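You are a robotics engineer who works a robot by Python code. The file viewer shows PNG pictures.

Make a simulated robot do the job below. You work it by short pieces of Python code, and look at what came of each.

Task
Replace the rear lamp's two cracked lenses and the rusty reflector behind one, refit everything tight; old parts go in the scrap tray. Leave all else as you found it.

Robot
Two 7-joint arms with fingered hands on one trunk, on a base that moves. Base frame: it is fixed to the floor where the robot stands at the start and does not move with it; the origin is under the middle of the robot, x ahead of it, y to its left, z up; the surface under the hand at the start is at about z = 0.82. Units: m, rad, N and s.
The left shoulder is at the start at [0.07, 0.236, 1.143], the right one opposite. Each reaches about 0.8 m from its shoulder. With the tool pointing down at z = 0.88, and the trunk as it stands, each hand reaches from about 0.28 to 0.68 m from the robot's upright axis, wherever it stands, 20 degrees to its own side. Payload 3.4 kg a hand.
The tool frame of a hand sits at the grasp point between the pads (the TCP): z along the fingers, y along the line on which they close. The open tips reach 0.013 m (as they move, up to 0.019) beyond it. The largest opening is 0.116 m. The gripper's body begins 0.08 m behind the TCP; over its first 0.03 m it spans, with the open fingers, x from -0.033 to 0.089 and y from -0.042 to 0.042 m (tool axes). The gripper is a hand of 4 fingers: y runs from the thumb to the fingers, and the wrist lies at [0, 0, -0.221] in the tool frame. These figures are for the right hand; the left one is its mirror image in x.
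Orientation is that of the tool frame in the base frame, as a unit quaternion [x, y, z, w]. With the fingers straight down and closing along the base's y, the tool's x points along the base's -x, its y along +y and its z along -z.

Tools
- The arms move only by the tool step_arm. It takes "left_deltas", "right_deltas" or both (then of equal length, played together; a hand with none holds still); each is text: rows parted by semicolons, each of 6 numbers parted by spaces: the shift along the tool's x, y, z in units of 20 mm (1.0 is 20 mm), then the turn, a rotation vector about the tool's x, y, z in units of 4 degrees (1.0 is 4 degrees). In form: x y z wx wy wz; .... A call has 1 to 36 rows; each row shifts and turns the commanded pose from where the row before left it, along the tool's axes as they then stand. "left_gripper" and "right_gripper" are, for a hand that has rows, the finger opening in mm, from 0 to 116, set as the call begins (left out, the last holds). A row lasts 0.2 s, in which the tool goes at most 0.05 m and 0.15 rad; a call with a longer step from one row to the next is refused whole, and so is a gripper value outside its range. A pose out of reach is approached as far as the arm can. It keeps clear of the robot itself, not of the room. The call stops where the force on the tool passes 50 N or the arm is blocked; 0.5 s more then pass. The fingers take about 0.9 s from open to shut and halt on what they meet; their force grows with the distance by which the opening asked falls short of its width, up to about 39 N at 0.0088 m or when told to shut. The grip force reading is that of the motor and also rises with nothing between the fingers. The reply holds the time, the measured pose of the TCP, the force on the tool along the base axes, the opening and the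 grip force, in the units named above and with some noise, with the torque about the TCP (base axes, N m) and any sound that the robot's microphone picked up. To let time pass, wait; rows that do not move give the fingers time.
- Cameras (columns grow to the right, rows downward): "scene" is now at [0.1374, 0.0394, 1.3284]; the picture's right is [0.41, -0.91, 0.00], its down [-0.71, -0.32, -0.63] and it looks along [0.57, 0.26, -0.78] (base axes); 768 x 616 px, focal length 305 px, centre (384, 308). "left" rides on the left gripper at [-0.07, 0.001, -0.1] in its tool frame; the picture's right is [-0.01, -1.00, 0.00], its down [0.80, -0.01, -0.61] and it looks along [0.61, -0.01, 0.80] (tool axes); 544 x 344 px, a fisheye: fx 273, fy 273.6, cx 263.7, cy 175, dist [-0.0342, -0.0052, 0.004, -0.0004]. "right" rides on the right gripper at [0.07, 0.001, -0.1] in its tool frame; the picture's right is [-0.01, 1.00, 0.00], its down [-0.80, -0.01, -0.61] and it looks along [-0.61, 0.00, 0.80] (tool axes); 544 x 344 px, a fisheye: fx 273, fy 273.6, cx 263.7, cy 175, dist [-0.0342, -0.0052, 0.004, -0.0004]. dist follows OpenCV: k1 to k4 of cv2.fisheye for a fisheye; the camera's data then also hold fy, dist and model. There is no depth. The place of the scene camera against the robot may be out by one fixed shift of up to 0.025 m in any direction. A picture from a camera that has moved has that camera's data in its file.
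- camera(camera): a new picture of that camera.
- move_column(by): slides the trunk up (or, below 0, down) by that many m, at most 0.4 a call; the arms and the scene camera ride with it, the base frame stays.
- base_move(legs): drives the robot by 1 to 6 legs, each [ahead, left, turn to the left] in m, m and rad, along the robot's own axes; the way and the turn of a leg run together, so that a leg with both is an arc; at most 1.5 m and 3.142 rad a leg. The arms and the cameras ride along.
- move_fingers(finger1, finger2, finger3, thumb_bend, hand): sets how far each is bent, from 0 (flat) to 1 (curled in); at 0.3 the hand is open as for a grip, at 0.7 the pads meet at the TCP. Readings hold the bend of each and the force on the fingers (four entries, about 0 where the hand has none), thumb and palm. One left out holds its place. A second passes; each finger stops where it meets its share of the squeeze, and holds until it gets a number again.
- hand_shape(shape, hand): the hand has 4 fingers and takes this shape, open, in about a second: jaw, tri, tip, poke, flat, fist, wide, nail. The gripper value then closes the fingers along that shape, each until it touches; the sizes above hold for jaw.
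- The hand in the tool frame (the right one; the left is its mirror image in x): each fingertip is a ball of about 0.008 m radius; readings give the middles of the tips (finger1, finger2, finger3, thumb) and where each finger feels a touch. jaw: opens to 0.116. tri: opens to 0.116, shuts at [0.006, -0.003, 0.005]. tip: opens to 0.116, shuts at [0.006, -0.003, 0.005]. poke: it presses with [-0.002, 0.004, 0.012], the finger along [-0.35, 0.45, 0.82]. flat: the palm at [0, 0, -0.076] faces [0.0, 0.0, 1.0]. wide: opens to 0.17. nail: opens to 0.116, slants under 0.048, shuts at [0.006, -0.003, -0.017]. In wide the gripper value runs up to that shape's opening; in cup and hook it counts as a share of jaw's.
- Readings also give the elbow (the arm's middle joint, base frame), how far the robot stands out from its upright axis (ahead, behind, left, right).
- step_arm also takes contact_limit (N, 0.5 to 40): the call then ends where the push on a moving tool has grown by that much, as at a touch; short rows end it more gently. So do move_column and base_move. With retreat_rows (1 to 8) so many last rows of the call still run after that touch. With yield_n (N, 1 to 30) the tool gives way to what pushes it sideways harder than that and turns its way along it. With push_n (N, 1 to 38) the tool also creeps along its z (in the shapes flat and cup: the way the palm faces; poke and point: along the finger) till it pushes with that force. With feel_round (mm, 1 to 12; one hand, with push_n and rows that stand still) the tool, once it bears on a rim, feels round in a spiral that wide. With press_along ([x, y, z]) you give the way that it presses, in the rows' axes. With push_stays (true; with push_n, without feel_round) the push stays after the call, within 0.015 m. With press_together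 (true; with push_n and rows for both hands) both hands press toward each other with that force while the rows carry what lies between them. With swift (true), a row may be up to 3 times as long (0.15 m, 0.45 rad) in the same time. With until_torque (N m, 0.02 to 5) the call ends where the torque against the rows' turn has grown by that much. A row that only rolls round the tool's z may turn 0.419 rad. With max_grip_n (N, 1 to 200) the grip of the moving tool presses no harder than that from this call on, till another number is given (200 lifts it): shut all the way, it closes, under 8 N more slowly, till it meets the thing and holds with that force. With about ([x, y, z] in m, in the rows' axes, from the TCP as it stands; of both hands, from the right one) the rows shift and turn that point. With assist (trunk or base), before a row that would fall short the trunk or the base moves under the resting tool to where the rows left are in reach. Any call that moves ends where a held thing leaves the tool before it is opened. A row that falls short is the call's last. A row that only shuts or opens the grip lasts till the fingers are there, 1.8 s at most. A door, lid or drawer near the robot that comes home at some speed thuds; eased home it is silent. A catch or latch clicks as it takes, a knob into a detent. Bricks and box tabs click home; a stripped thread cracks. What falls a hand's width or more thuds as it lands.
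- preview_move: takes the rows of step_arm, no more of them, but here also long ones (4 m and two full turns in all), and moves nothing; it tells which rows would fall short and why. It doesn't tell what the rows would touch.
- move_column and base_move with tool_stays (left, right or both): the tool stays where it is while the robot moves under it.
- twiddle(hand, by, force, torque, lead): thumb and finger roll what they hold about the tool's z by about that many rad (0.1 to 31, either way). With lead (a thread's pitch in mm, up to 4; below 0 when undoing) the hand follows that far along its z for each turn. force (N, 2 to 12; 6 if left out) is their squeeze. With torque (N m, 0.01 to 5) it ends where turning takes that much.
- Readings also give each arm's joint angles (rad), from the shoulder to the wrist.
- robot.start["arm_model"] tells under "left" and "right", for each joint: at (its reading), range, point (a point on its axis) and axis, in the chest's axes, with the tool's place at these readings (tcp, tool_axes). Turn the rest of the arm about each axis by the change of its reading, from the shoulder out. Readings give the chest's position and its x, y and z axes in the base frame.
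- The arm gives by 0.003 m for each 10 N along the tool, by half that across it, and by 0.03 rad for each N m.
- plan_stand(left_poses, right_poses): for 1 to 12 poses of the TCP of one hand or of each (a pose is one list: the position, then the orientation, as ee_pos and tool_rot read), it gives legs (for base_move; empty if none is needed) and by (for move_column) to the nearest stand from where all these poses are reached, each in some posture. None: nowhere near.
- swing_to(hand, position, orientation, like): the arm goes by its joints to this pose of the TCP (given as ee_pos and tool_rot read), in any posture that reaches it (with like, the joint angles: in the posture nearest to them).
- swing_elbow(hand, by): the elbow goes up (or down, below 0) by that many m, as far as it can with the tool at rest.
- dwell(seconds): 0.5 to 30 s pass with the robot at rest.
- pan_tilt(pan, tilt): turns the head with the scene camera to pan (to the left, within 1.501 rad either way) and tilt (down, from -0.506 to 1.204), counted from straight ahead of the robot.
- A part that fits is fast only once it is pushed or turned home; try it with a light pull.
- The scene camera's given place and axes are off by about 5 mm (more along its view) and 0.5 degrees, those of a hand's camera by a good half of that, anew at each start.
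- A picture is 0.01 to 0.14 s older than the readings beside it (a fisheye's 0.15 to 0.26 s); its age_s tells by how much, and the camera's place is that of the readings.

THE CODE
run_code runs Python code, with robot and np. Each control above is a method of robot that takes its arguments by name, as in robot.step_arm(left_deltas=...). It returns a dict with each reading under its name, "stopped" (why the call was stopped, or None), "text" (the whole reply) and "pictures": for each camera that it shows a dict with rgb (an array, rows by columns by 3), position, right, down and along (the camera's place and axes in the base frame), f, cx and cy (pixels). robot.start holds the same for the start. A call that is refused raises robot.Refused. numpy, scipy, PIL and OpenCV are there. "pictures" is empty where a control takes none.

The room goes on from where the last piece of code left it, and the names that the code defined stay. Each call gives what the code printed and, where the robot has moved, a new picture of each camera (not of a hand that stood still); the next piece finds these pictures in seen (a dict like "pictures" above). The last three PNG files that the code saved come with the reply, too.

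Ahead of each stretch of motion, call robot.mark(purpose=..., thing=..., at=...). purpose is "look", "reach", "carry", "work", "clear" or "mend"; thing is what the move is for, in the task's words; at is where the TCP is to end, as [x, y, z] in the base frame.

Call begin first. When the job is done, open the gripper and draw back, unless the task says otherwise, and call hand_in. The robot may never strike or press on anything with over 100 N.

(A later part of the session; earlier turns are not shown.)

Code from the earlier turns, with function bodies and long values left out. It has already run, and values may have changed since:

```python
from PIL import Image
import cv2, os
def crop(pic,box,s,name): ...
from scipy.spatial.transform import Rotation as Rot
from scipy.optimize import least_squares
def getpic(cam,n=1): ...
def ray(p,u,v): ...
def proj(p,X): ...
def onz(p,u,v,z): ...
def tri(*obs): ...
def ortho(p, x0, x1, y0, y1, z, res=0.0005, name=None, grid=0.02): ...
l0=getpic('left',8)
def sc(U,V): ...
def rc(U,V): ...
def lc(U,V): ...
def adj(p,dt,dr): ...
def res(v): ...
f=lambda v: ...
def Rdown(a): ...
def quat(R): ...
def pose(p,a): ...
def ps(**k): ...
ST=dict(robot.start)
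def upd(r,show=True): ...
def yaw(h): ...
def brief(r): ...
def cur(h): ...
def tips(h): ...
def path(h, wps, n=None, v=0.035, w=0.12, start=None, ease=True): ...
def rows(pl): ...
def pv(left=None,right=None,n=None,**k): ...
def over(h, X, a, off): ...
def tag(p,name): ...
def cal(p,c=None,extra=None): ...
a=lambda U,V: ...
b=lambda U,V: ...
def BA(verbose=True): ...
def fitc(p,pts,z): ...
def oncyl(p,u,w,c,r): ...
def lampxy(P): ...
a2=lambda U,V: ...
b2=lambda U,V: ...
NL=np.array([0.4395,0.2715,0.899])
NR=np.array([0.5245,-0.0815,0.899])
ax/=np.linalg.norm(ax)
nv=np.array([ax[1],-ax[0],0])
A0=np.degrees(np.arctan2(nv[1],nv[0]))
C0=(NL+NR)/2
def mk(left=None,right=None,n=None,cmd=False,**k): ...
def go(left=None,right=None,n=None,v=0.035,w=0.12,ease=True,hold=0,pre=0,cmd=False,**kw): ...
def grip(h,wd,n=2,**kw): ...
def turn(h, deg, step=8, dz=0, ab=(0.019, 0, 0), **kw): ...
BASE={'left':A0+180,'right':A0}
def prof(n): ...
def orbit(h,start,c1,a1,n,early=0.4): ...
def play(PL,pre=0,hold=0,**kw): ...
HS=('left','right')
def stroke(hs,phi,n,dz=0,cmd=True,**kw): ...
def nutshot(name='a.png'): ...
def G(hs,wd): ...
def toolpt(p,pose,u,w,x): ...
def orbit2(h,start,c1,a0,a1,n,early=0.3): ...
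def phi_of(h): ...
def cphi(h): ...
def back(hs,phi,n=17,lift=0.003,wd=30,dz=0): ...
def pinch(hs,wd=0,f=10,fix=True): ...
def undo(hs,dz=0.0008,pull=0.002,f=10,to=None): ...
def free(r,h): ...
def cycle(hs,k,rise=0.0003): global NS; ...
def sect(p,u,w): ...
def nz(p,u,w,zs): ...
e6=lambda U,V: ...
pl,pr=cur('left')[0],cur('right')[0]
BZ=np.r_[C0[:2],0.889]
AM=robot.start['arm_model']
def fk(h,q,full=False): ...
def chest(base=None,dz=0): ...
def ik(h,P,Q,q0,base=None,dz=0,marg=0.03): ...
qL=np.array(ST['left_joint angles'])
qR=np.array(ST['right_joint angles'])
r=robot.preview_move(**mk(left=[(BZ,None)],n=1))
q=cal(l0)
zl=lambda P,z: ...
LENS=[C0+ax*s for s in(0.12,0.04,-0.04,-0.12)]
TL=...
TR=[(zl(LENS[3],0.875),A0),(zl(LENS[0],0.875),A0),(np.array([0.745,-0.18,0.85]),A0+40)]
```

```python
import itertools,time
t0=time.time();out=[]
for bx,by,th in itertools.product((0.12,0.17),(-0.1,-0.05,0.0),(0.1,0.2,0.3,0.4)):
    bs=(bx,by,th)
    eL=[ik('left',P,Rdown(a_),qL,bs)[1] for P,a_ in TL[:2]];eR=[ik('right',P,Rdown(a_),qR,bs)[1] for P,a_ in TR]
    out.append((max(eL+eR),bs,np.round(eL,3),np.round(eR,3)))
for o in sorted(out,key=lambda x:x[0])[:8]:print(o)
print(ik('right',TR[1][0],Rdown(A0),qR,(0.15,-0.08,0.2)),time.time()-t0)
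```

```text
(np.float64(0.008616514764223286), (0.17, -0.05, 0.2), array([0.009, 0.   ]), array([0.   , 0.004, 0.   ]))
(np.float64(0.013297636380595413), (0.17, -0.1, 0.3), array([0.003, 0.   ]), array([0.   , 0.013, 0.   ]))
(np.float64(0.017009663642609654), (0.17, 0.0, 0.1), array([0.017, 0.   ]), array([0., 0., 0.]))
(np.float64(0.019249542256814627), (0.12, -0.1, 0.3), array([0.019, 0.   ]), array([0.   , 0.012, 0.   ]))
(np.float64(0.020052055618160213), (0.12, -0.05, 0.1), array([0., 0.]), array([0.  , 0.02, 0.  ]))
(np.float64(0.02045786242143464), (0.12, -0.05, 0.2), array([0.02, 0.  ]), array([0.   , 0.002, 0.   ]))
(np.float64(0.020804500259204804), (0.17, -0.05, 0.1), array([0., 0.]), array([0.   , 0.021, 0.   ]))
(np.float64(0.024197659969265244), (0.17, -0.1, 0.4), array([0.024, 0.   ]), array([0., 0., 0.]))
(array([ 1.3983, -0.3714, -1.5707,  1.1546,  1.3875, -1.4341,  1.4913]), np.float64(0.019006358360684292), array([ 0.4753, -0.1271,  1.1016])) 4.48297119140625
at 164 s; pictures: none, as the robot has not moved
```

```python
robot.mark(purpose='reach',thing='bezel of the rear lamp',at=BZ.tolist())
r=upd(robot.base_move(legs=[[0.125,-0.095,0.0]],tool_stays='both'))
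print(r['robot x, y, heading'],r['left_joint angles'],r['right_joint angles'])
r=go(left=[(BZ+[0,0,0.035],BASE['left'])],v=0.02)
print(r['left_joint angles'])
l8=tag(getpic('left',4),'left')
def overlay(p,pts,box,s,name,circles=()):
    im=Image.fromarray(p['rgb']).crop(box);im=np.array(im.resize((int(im.width*s),int(im.height*s)),Image.LANCZOS));q=cal(p)
    for P in pts:
        u=(proj(q,P)-box[:2])*s;cv2.drawMarker(im,(int(u[0]),int(u[1])),(0,255,0),cv2.MARKER_CROSS,10,1)
    for cc,rr in circles:
        t=np.linspace(0,2*np.pi,48,endpoint=False);U=(proj(q,np.array(cc)+rr*np.c_[np.cos(t),np.sin(t),0*t])-box[:2])*s
        for u in U:cv2.circle(im,(int(u[0]),int(u[1])),1,(0,255,0),-1)
    Image.fromarray(im).save(name)
overlay(l8,[zl(C0+ax*s+nv*n,0.888) for s in(-0.04,-0.019,0.019,0.04) for n in(-0.0345,0.0345)],(120,0,410,300),4,'a.png',[(zl(L,0.9045),0.025) for L in LENS])
```

```text
t 167.4 stopped: None
  left [0.4744 0.1239 0.9468] yaw -166.5 z [ 0.006 -0.005 -1.   ] F [1.3, -0.6, -0.3] M [-0.03, 0.02, -0.01] w 0.0898 g 0.0 ff [0.0, 0.0, 0.0, 0.0, 0.0, 0.1]
  right [ 0.5484 -0.1872  0.9578] yaw 14.4 z [ 0.003  0.    -1.   ] F [0.0, 0.2, 0.4] M [0.01, 0.0, 0.0] w 0.0764 g 0.0 ff [0.1, 0.0, 0.0, 0.0, 0.0, 0.0]
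[0.1215, -0.0955, -0.001] [-0.941, 1.997, 1.002, 2.334, -1.382, 1.407, 1.339] [1.309, 0.569, -1.173, 1.902, 1.435, -1.878, 1.018]
t 168.7 stopped: None
  > left joints allow a turn about the tool's z of: [4.363, -1.745]
  left [0.4832 0.0954 0.9243] yaw -166.5 z [ 0.    -0.003 -1.   ] F [-0.9, 0.7, 0.5] M [0.0, -0.01, 0.02] w 0.0898 g 0.1 ff [0.1, 0.0, 0.0, 0.1, 0.0, 0.0]
  right [ 0.5486 -0.1873  0.9578] yaw 14.4 z [ 0.003  0.    -1.   ] F [0.9, -0.6, -0.1] M [0.04, -0.01, -0.01] w 0.0764 g 0.0 ff [0.0, 0.0, 0.0, 0.1, 0.0, 0.0]
[-0.88, 2.204, 0.853, 2.288, -1.349, 1.225, 1.405]
at 169 s; pictures: scene, left, a.png
```

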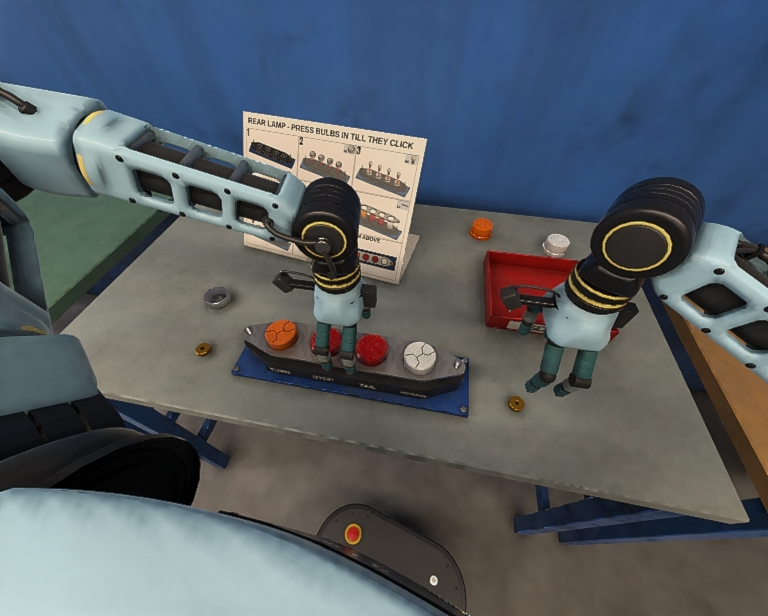

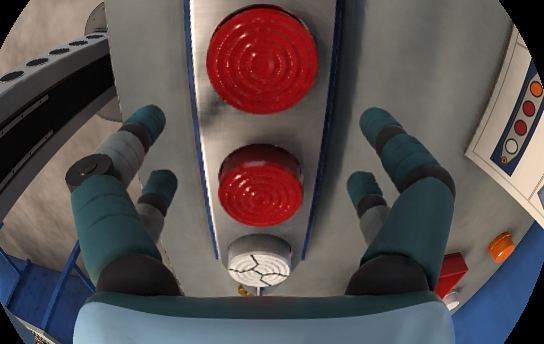

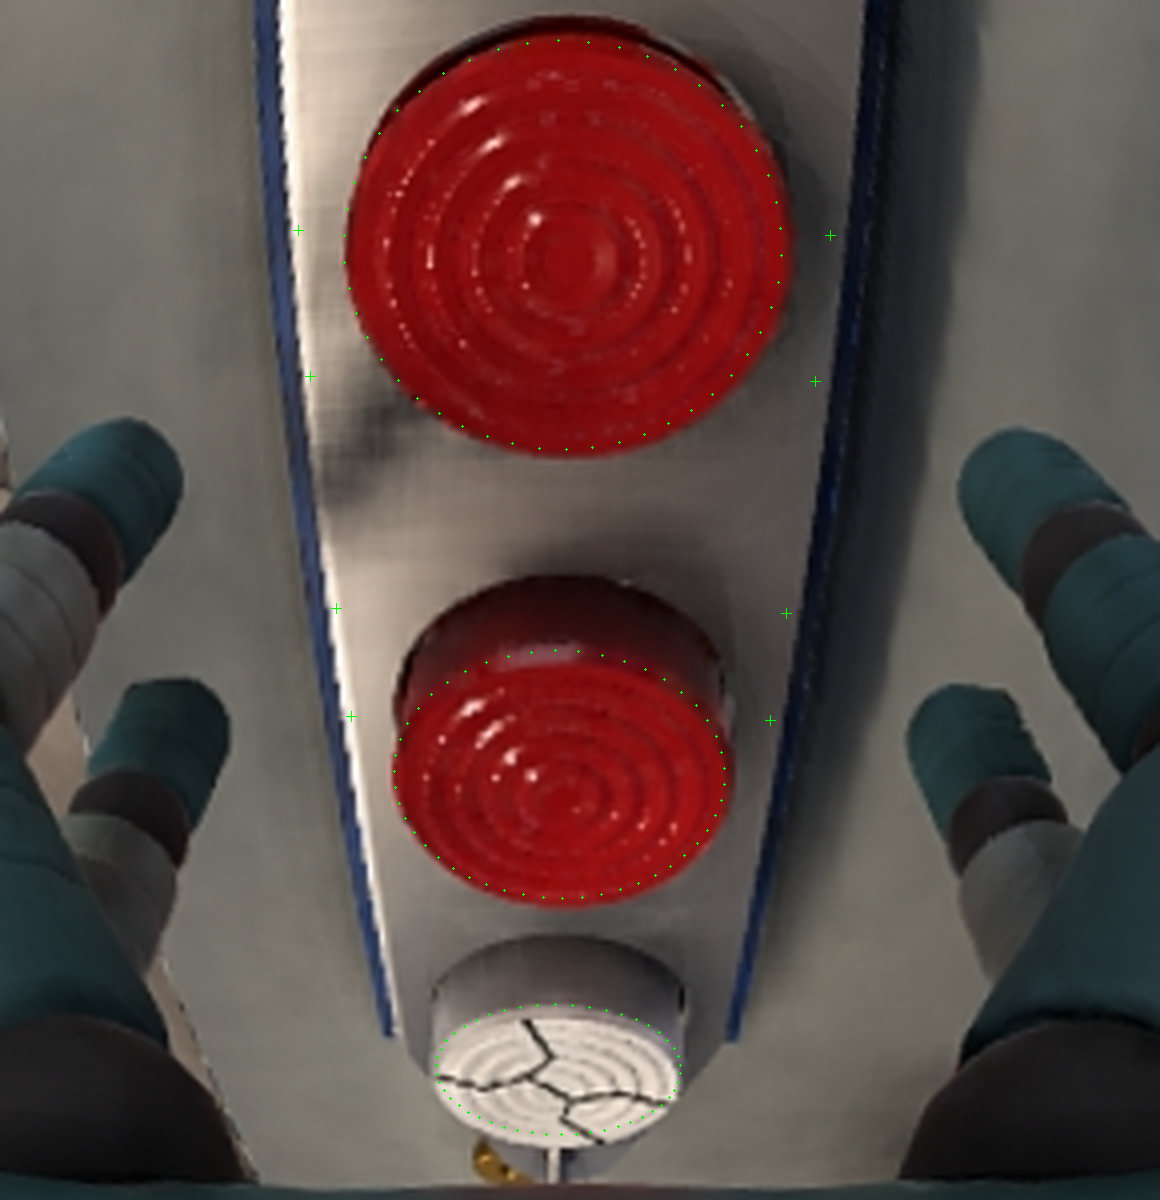

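```python
BZ=zl(C0+nv*0.0004,0.8895)
r=go(left=[(BZ,BASE['left'])],v=0.012,left_gripper=88)
r=grip('left',0,n=1,max_grip_n=24)
```

```text
t 170.2 stopped: None
  > left joints allow a turn about the tool's z of: [4.363, -1.571]
  left [0.4825 0.0952 0.8897] yaw -166.5 z [-0.001 -0.002 -1.   ] F [0.8, 0.7, 0.0] M [0.0, 0.03, 0.0] w 0.0882 g 0.0 ff [0.0, 0.0, 0.0, 0.0, 0.0, 0.1]
  right [ 0.5487 -0.1874  0.9576] yaw 14.4 z [ 0.003  0.    -1.   ] F [0.4, 0.5, 0.1] M [0.01, 0.05, -0.02] w 0.0764 g 0.1 ff [0.0, 0.0, 0.1, 0.0, 0.1, 0.0]
t 171.6 stopped: None
  > left joints allow a turn about the tool's z of: [4.363, -1.571]
  left [0.4826 0.0951 0.8901] yaw -166.5 z [ 0.    -0.003 -1.   ] F [-0.7, 1.1, 9.2] M [0.04, -0.13, -0.02] w 0.0601 g 24.7 ff [0.1, 0.0, 0.0, 0.0, 0.1, 0.1]
  right [ 0.5484 -0.1875  0.9577] yaw 14.4 z [ 0.003  0.    -1.   ] F [0.7, -0.3, 1.3] M [0.02, -0.03, -0.01] w 0.0764 g 0.2 ff [0.1, 0.0, 0.0, 0.0, 0.0, 0.0]
  tips [[-0.019, 0.0386, 0.0045], [0.0194, 0.0389, 0.0049], [0.0186, -0.0379, 0.0055], [-0.0184, -0.038, 0.0039]] touch None
at 172 s; pictures: scene, left
```

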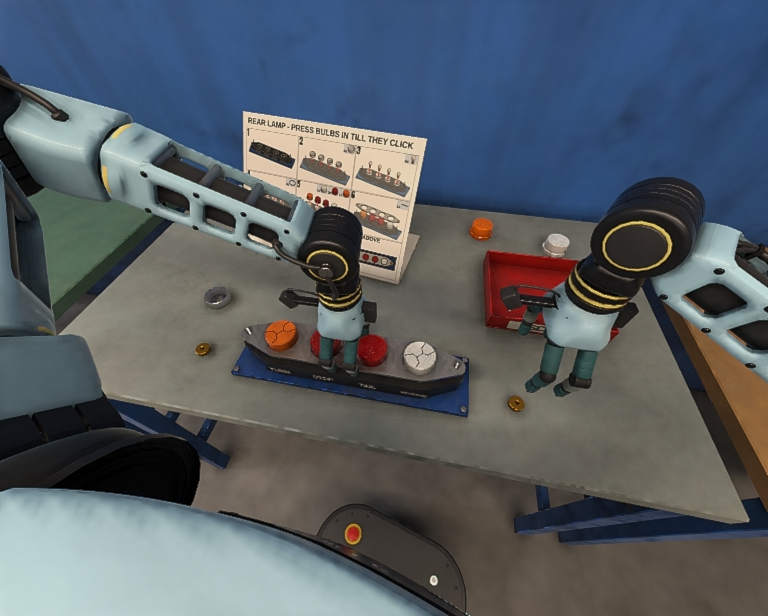

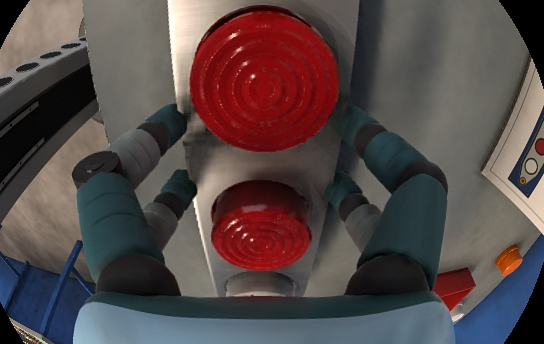

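```python
robot.mark(purpose='carry',thing='bezel of the rear lamp',at=(BZ+[0,0,0.07]).tolist())
r=go(left=[(BZ+[0,0,0.006],None)],n=3,ease=False,hold=2,cmd=True)
print(r['left_fingertips'],r.get('left_touch'),r['left_mean force'])
s3=tag(getpic('scene',3),'scene');crop(s3,(220,290,490,430),5,'a.png')
```

```text
t 172.6 stopped: stopped in row 2 (left hand): the force on the tool passed its limit at 71 N (the readings are from after the stop); the commanded pose is now the measured one
  > left joints allow a turn about the tool's z of: [4.363, -1.571]
  > stops so far: 1, the hardest at 71 N
  > stopped in row 2 (left hand): the force on the tool passed its limit at 71 N (the readings are from after the stop); the commanded pose is now the measured one
  left [0.4845 0.0942 0.9055] yaw -166.5 z [-0.003 -0.02  -1.   ] F [-8.1, -2.6, 13.1] M [-0.64, 0.7, 0.23] w 0.0267 g 24.1 ff [25.6, 17.4, 20.0, 0.0, 11.1, 0.0]
  right [ 0.5476 -0.1878  0.9568] yaw 14.4 z [ 0.004 -0.001 -1.   ] F [-0.6, 0.4, 0.4] M [-0.02, 0.0, 0.04] w 0.0764 g 0.0 ff [0.0, 0.0, 0.0, 0.0, 0.0, 0.0]
Traceback (most recent call last):
  File "code45", line 4, in <module>
    print(r['left_fingertips'],r.get('left_touch'),r['left_mean force'])
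                                                   ~^^^^^^^^^^^^^^^^^^^
KeyError: 'left_mean force'
at 173 s; hardest force stop 71 N; pictures: scene, left
```

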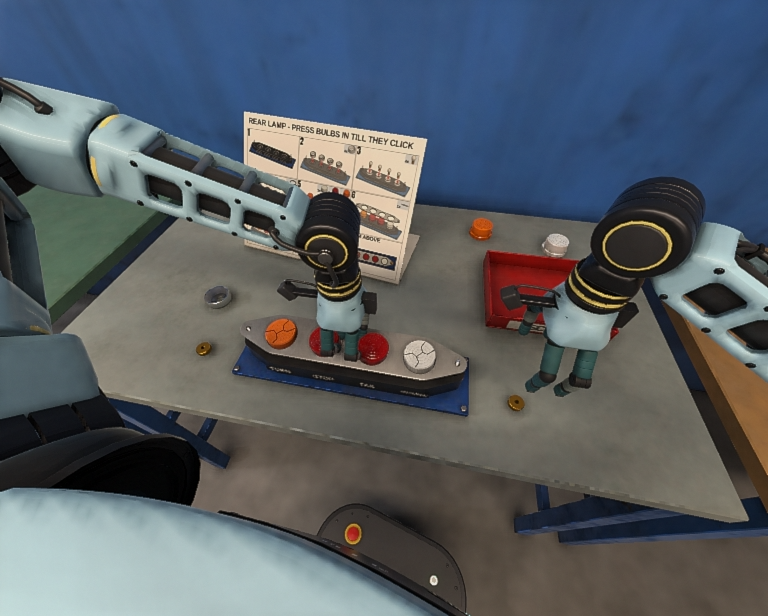

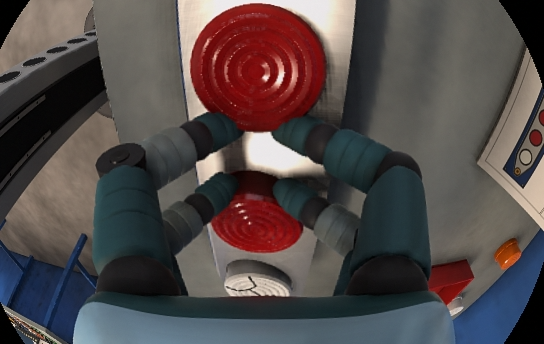

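```python
print(r['text'])
s3=tag(getpic('scene',4),'scene');crop(s3,(220,290,490,430),5,'a.png')
l9=tag(getpic('left',4),'left')
overlay(l9,[zl(C0+ax*s+nv*n,0.888) for s in(-0.04,-0.019,0.019,0.04) for n in(-0.036,0.036)],(120,0,410,300),4,'b.png',[(zl(L,0.9052),0.0253) for L in LENS])
overlay(s3,[zl(C0+ax*s+nv*n,0.888) for s in(-0.13,-0.08,0,0.08,0.13) for n in(-0.036,0.036)]+[zl(NL,0.901),zl(NR,0.901)],(220,290,490,430),5,'c.png',[(zl(L,0.9052),0.0253) for L in LENS])
```

```text
t: 172.6
left_ee_pos: [0.4845, 0.0942, 0.9055]
left_tool_rot: [0.785, -0.619, 0.005, 0.009]
left_contact_force: [-8.1, -2.6, 13.1]
left_moment: [-0.64, 0.7, 0.23]
left_width: 0.0267
left_gripper_force: 24.1
left_shape: tip
left_bend: [0.66, 0.62, 0.69, 0.64]
left_finger forces: [25.6, 17.4, 20.0, 0.0, 11.1, 0.0]
left_fingertips: [[-0.0189, 0.0145, 0.0008], [0.019, 0.0195, 0.0031], [0.0187, -0.0114, -0.0009], [-0.0184, -0.0101, -0.0009]]
left_touch: [[-0.02, 0.0135, 0.0023], [0.0203, 0.0194, 0.0049], [0.0195, -0.0108, 0.0009], [-0.0202, -0.0094, 0.0034]]
left_joint angles: [-0.864, 2.246, 0.759, 2.274, -1.36, 1.126, 1.391]
left_elbow: [0.3489, 0.3417, 1.2452]
right_ee_pos: [0.5476, -0.1878, 0.9568]
right_tool_rot: [0.613, 0.79, 0.001, 0.002]
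right_contact_force: [-0.6, 0.4, 0.4]
right_moment: [-0.02, 0.0, 0.04]
right_width: 0.0764
right_gripper_force: 0.0
right_shape: tip
right_bend: [0.44, 0.44, 0.44, 0.43]
right_finger forces: [0.0, 0.0, 0.0, 0.0, 0.0, 0.0]
right_fingertips: [[0.0189, 0.046, 0.0049], [-0.0188, 0.0457, 0.0052], [-0.0186, -0.0469, 0.0046], [0.0194, -0.0465, 0.005]]
right_joint angles: [1.309, 0.569, -1.173, 1.901, 1.435, -1.88, 1.016]
right_elbow: [0.4347, -0.4558, 1.0869]
left joints allow a turn about the tool's z of: [4.363, -1.571]
trunk travel left (down, up): [-0.649, 0.291]
robot x, y, heading: [0.1212, -0.0956, -0.001]
stands out: [0.497, 0.263, 0.51, 0.43]
chest position: [0.1236, -0.0943, 1.1432]
chest axes: [[1.0, 0.0002, 0.0006], [-0.0002, 1.0, 0.0002], [-0.0006, -0.0002, 1.0]]
head pan, tilt: [0.424, 0.89]
stops so far: 1, the hardest at 71 N
stopped in row 2 (left hand): the force on the tool passed its limit at 71 N (the readings are from after the stop); the commanded pose is now the measured one
at 174 s; pictures: a.png, b.png, c.png
```

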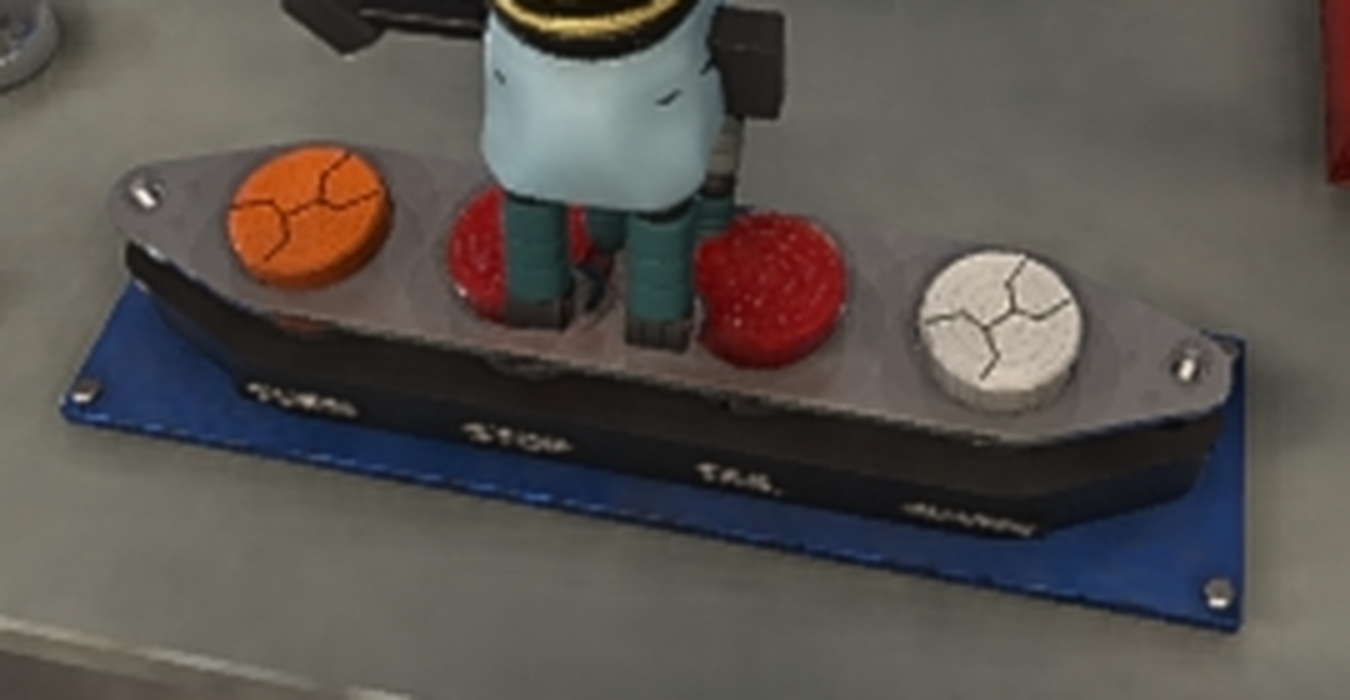

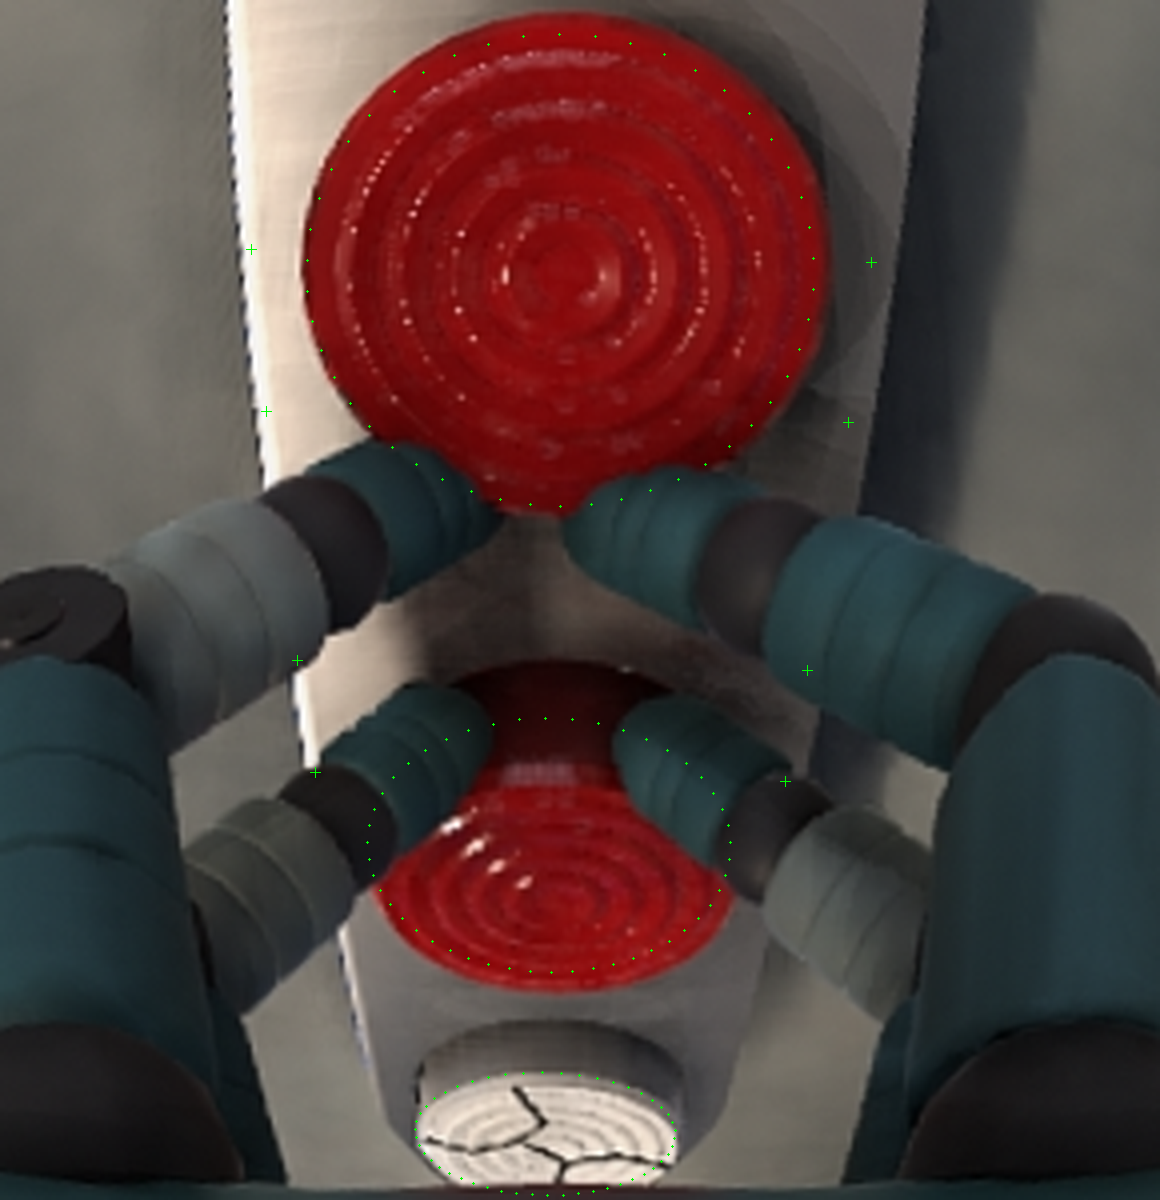

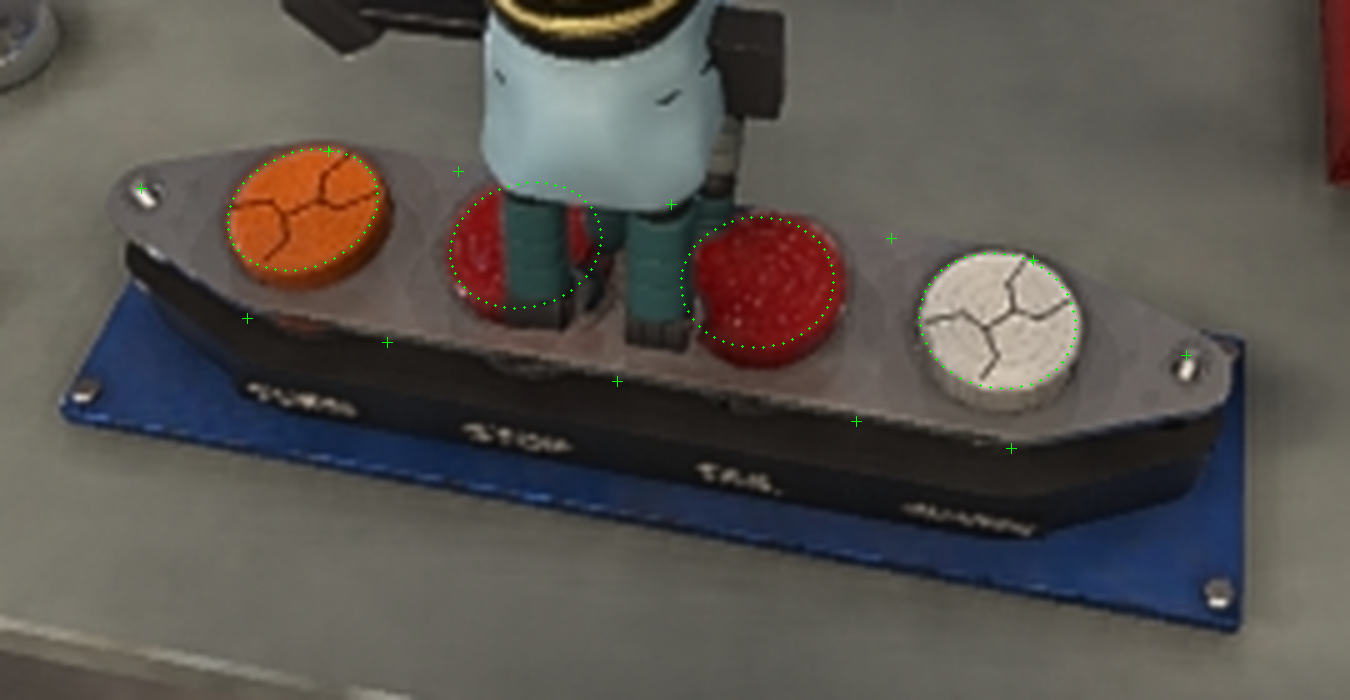

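```python
robot.mark(purpose='mend',thing='bezel of the rear lamp',at=zl(C0,0.909).tolist())
r=go(left=[(zl(C0,0.909),BASE['left'])],n=3,pre=1,hold=2,left_gripper=88)
s3=tag(getpic('scene',4),'scene');l9=tag(getpic('left',4),'left')
overlay(l9,[zl(C0+ax*s+nv*n,0.888) for s in(-0.04,-0.019,0.019,0.04) for n in(-0.036,0.036)],(120,0,410,300),4,'b.png',[(zl(L,0.9052),0.0253) for L in LENS])
overlay(s3,[zl(C0+ax*s+nv*n,0.888) for s in(-0.13,-0.08,0,0.08,0.13) for n in(-0.036,0.036)]+[zl(NL,0.901),zl(NR,0.901)],(220,290,490,430),5,'c.png',[(zl(L,0.9052),0.0253) for L in LENS])
```

```text
t 176.8 stopped: None
  > left joints allow a turn about the tool's z of: [4.363, -1.571]
  > stops so far: 1, the hardest at 71 N
  left [0.4871 0.097  0.9078] yaw -166.2 z [ 0.017  0.012 -1.   ] F [-0.5, 0.6, 1.5] M [-0.02, -0.02, 0.01] w 0.0877 g 0.0 ff [0.1, 0.0, 0.0, 0.0, 0.0, 0.0]
  right [ 0.5493 -0.1868  0.956 ] yaw 14.4 z [ 0.003  0.    -1.   ] F [0.2, -0.1, -0.8] M [0.01, -0.04, -0.04] w 0.0764 g 0.0 ff [0.1, 0.0, 0.0, 0.0, 0.0, 0.0]
at 177 s; pictures: scene, left, b.png, c.png
```

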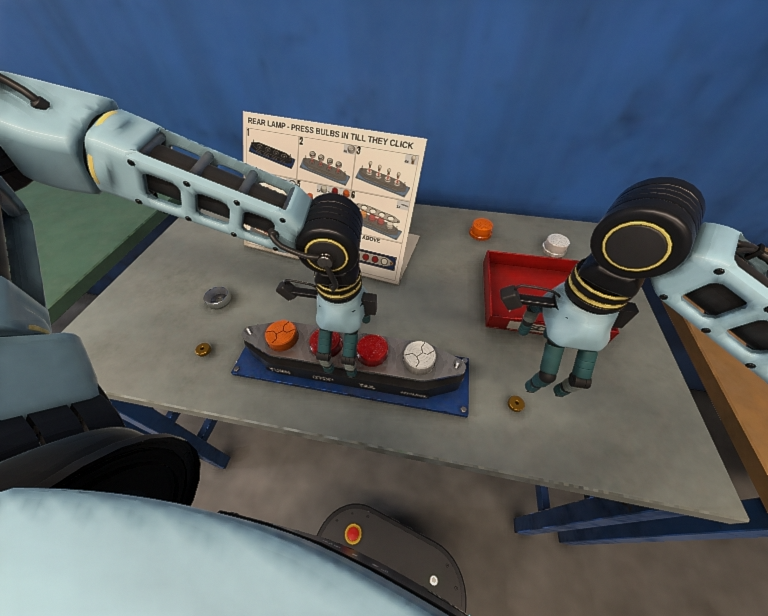

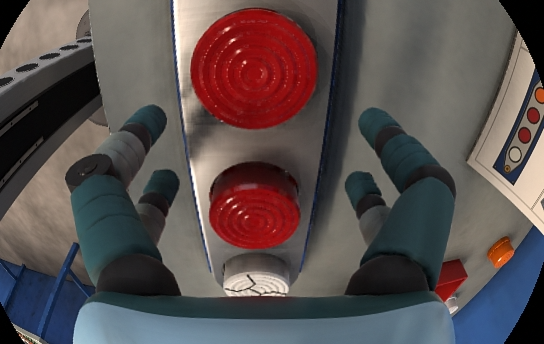

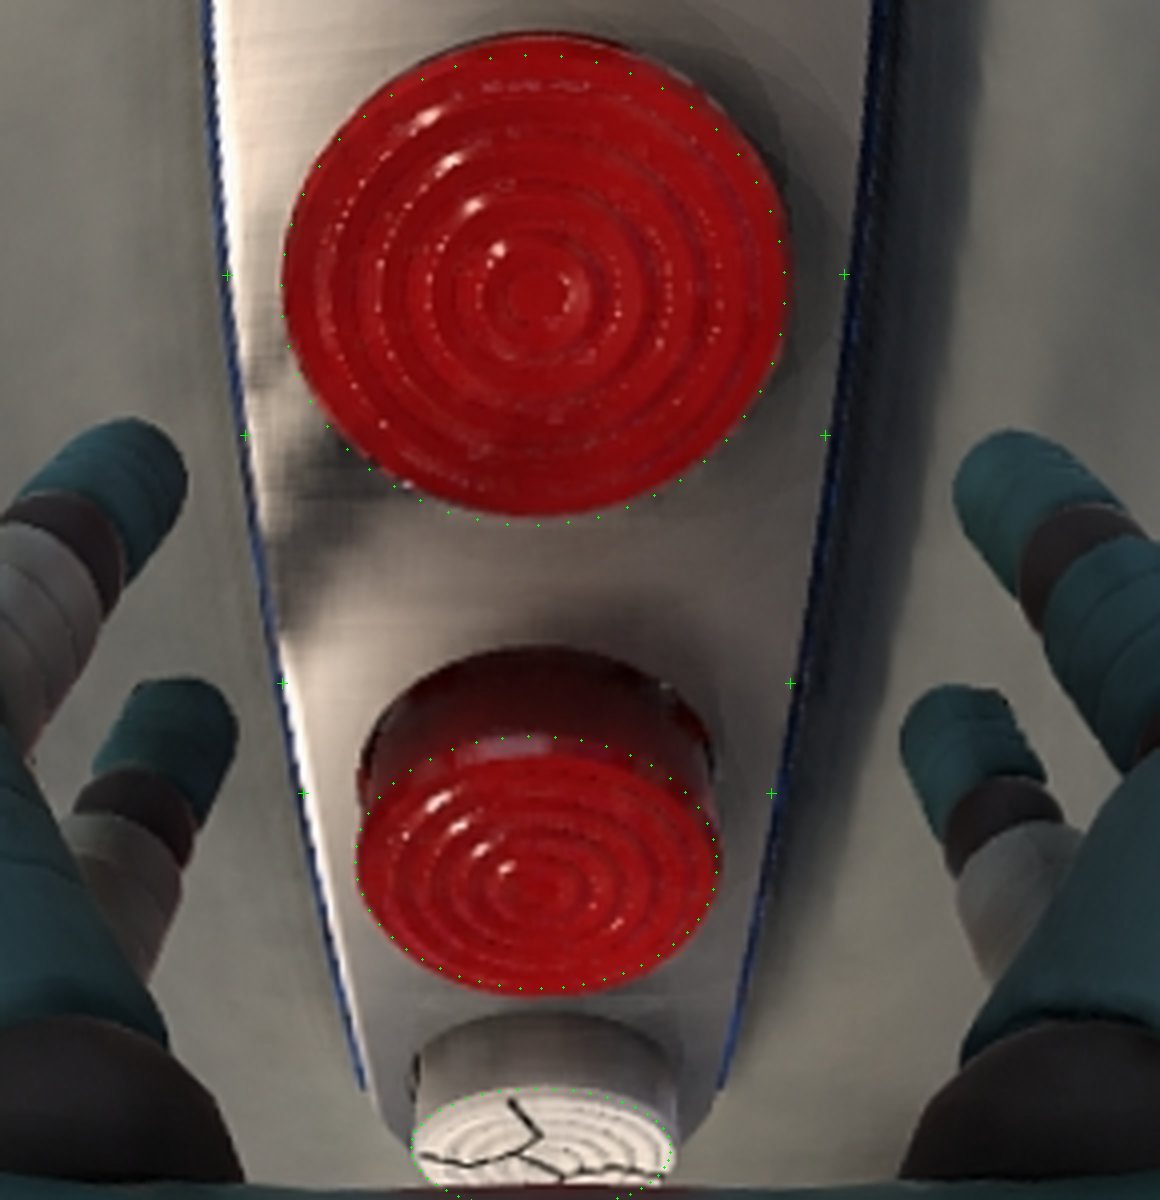

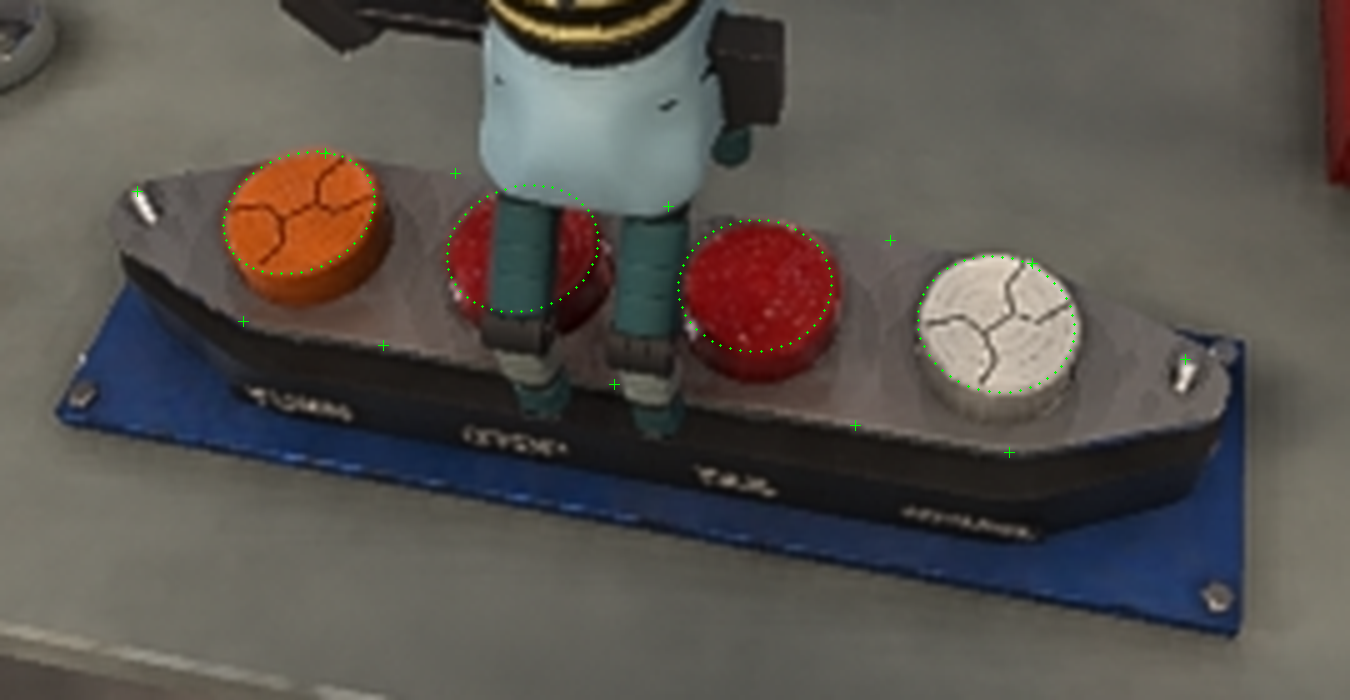

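```python
BZ=zl(C0+nv*0.0003,0.885)
robot.mark(purpose='reach',thing='bezel of the rear lamp',at=BZ.tolist())
r=go(left=[(BZ+[0,0,0.014],BASE['left']),(BZ,None)],v=0.008,contact_limit=5)
r=grip('left',0,n=1,max_grip_n=9)
```

```text
t 178.4 stopped: None
  > left joints allow a turn about the tool's z of: [4.363, -1.571]
  > stops so far: 1, the hardest at 71 N
  left [0.4803 0.0951 0.8854] yaw -166.5 z [-0.001  0.006 -1.   ] F [1.4, 0.2, -0.3] M [-0.01, 0.0, 0.0] w 0.0877 g 0.1 ff [0.0, 0.0, 0.0, 0.0, 0.0, 0.1]
  right [ 0.5493 -0.1869  0.956 ] yaw 14.4 z [ 0.003  0.    -1.   ] F [-0.2, -0.2, -0.5] M [0.0, -0.03, 0.01] w 0.0764 g 0.1 ff [0.0, 0.0, 0.0, 0.1, 0.1, 0.0]
t 180.1 stopped: None
  > left joints allow a turn about the tool's z of: [4.363, -1.571]
  > stops so far: 1, the hardest at 71 N
  left [0.4826 0.0964 0.8832] yaw -166.5 z [-0.001  0.006 -1.   ] F [0.3, 0.8, 0.3] M [0.0, -0.04, 0.07] w 0.0648 g 9.2 ff [6.6, 6.3, 7.1, 0.0, 5.9, 0.0]
  right [ 0.5494 -0.1868  0.9559] yaw 14.4 z [ 0.003  0.    -1.   ] F [-0.1, 0.4, 0.4] M [0.04, -0.04, -0.04] w 0.0764 g 0.0 ff [0.0, 0.0, 0.0, 0.0, 0.1, 0.0]
  tips [[-0.0191, 0.0404, 0.0051], [0.0194, 0.0396, 0.0051], [0.019, -0.0411, 0.0055], [-0.0179, -0.0413, 0.0048]] touch [[-0.0186, 0.0354, 0.0001], [0.0183, 0.0348, -0.001], [0.0186, -0.0374, -0.0004], [-0.0178, -0.0374, 0.0]]
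at 180 s; pictures: scene, left
```

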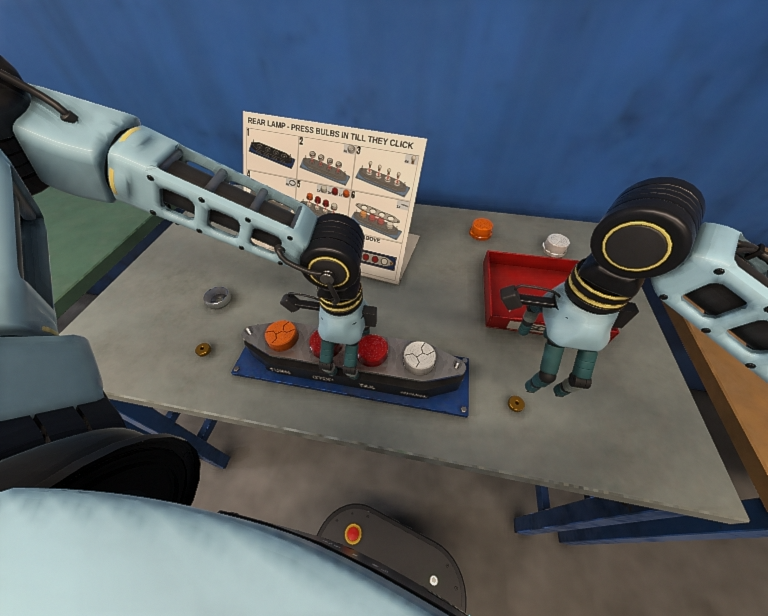

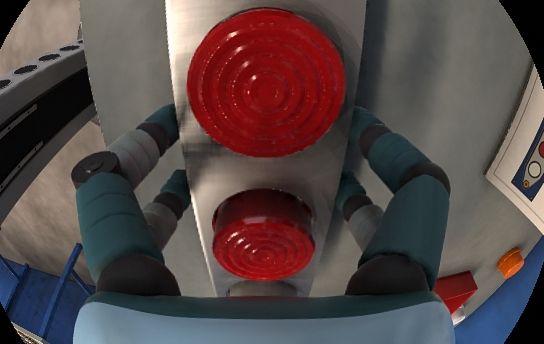

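```python
BZ_grip=cur('left');l10=tag(getpic('left',4),'left');s_b0=tag(getpic('scene',4),'scene')
robot.mark(purpose='carry',thing='bezel of the rear lamp',at=(BZ_grip[0]+[0,0,0.07]).tolist())
r=go(left=[(BZ_grip[0]+[0,0,0.010],None)],n=5,ease=False,contact_limit=6)
print(r['left_fingertips'],r.get('left_touch'))
def lampshot(name='c.png',box=(220,290,490,430),s=5):
    p=tag(getpic('scene',4),'scene')
    overlay(p,[zl(NL,0.901),zl(NR,0.901)],box,s,name,[(zl(L,0.9052),0.0253) for L in LENS]);return p
s4=lampshot()
```

```text
t 181.9 stopped: None
  > left joints allow a turn about the tool's z of: [4.363, -1.571]
  > stops so far: 1, the hardest at 71 N
  left [0.4811 0.0957 0.8943] yaw -166.6 z [ 0.001  0.004 -1.   ] F [0.2, 0.3, -2.6] M [-0.05, 0.04, 0.0] w 0.0637 g 9.1 ff [8.7, 8.3, 8.4, 0.0, 8.6, 0.0]
  right [ 0.5493 -0.1868  0.956 ] yaw 14.4 z [ 0.003  0.    -1.   ] F [-0.1, -0.1, -0.4] M [-0.02, 0.03, -0.01] w 0.0764 g 0.0 ff [0.0, 0.1, 0.0, 0.1, 0.1, 0.0]
[[-0.0198, 0.0402, 0.0042], [0.0194, 0.0396, 0.0051], [0.019, -0.0411, 0.0055], [-0.0186, -0.0404, 0.0038]] [[-0.0191, 0.0355, -0.0007], [0.0187, 0.0351, -0.0014], [0.0183, -0.0361, -0.0009], [-0.0177, -0.0369, -0.001]]
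at 182 s; pictures: scene, left, c.png
```

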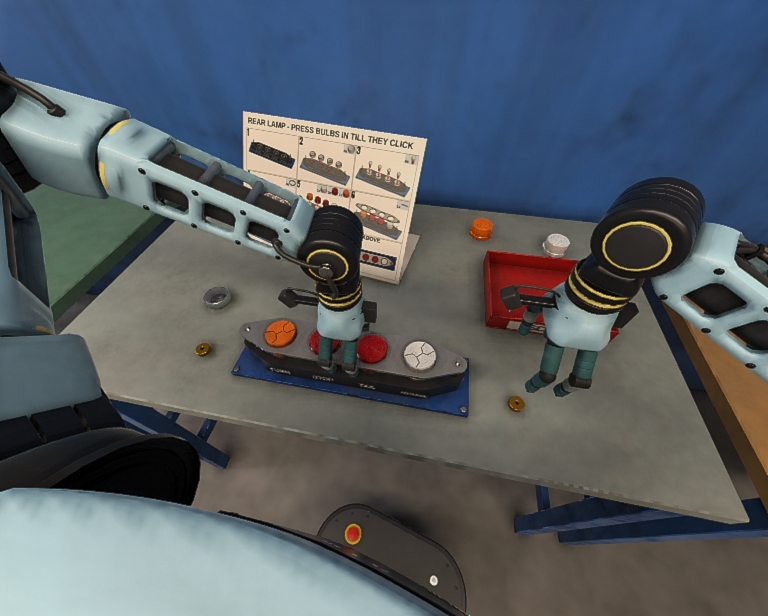

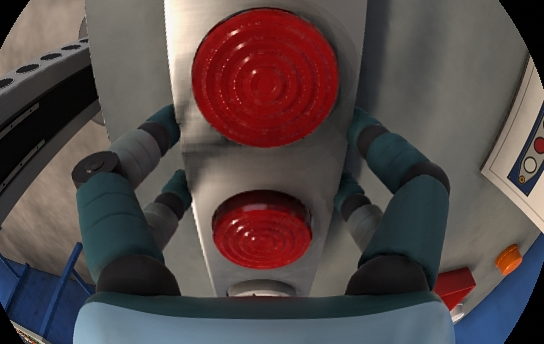

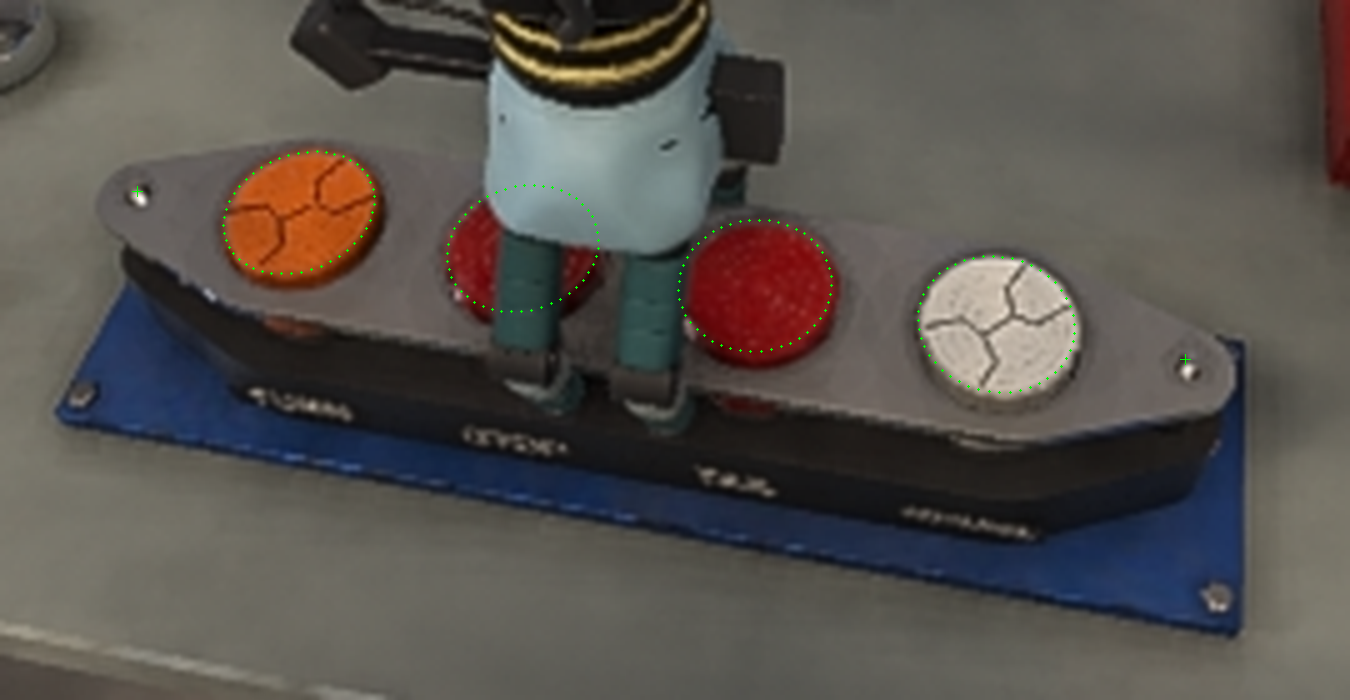

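```python
p=cur('left')[0]
r=go(left=[(zl(p,0.915),None)],n=6,ease=False,contact_limit=5)
s5=lampshot('a.png')
HOLD=zl(C0+ax*0.43+nv*0.0,0.965)
if not r['stopped'] and r['left_contact_force'][2]>-4:
    pv(left=[(zl(p,0.945),None),(zl(p+ax*0.06,0.965),None),(HOLD,None)])
    l11=tag(getpic('left',4),'left')
```

```text
t 183.6 stopped: None
  > left joints allow a turn about the tool's z of: [4.363, -1.745]
  > stops so far: 1, the hardest at 71 N
  left [0.4815 0.0946 0.9135] yaw -166.6 z [ 0.002  0.006 -1.   ] F [0.7, 0.0, -2.6] M [-0.03, -0.01, -0.01] w 0.0637 g 8.7 ff [8.8, 8.2, 8.4, 0.0, 8.6, 0.0]
  right [ 0.5493 -0.1868  0.956 ] yaw 14.4 z [ 0.003  0.    -1.   ] F [0.1, 0.0, 0.3] M [0.01, 0.01, 0.0] w 0.0764 g 0.1 ff [0.1, 0.0, 0.1, 0.0, 0.1, 0.1]
every row is in reach
left fingertips at the last pose, as now bent (base frame): [[0.338, 0.523, 0.962], [0.347, 0.486, 0.961], [0.425, 0.504, 0.961], [0.416, 0.54, 0.962]]
at 184 s; pictures: scene, left, a.png
```

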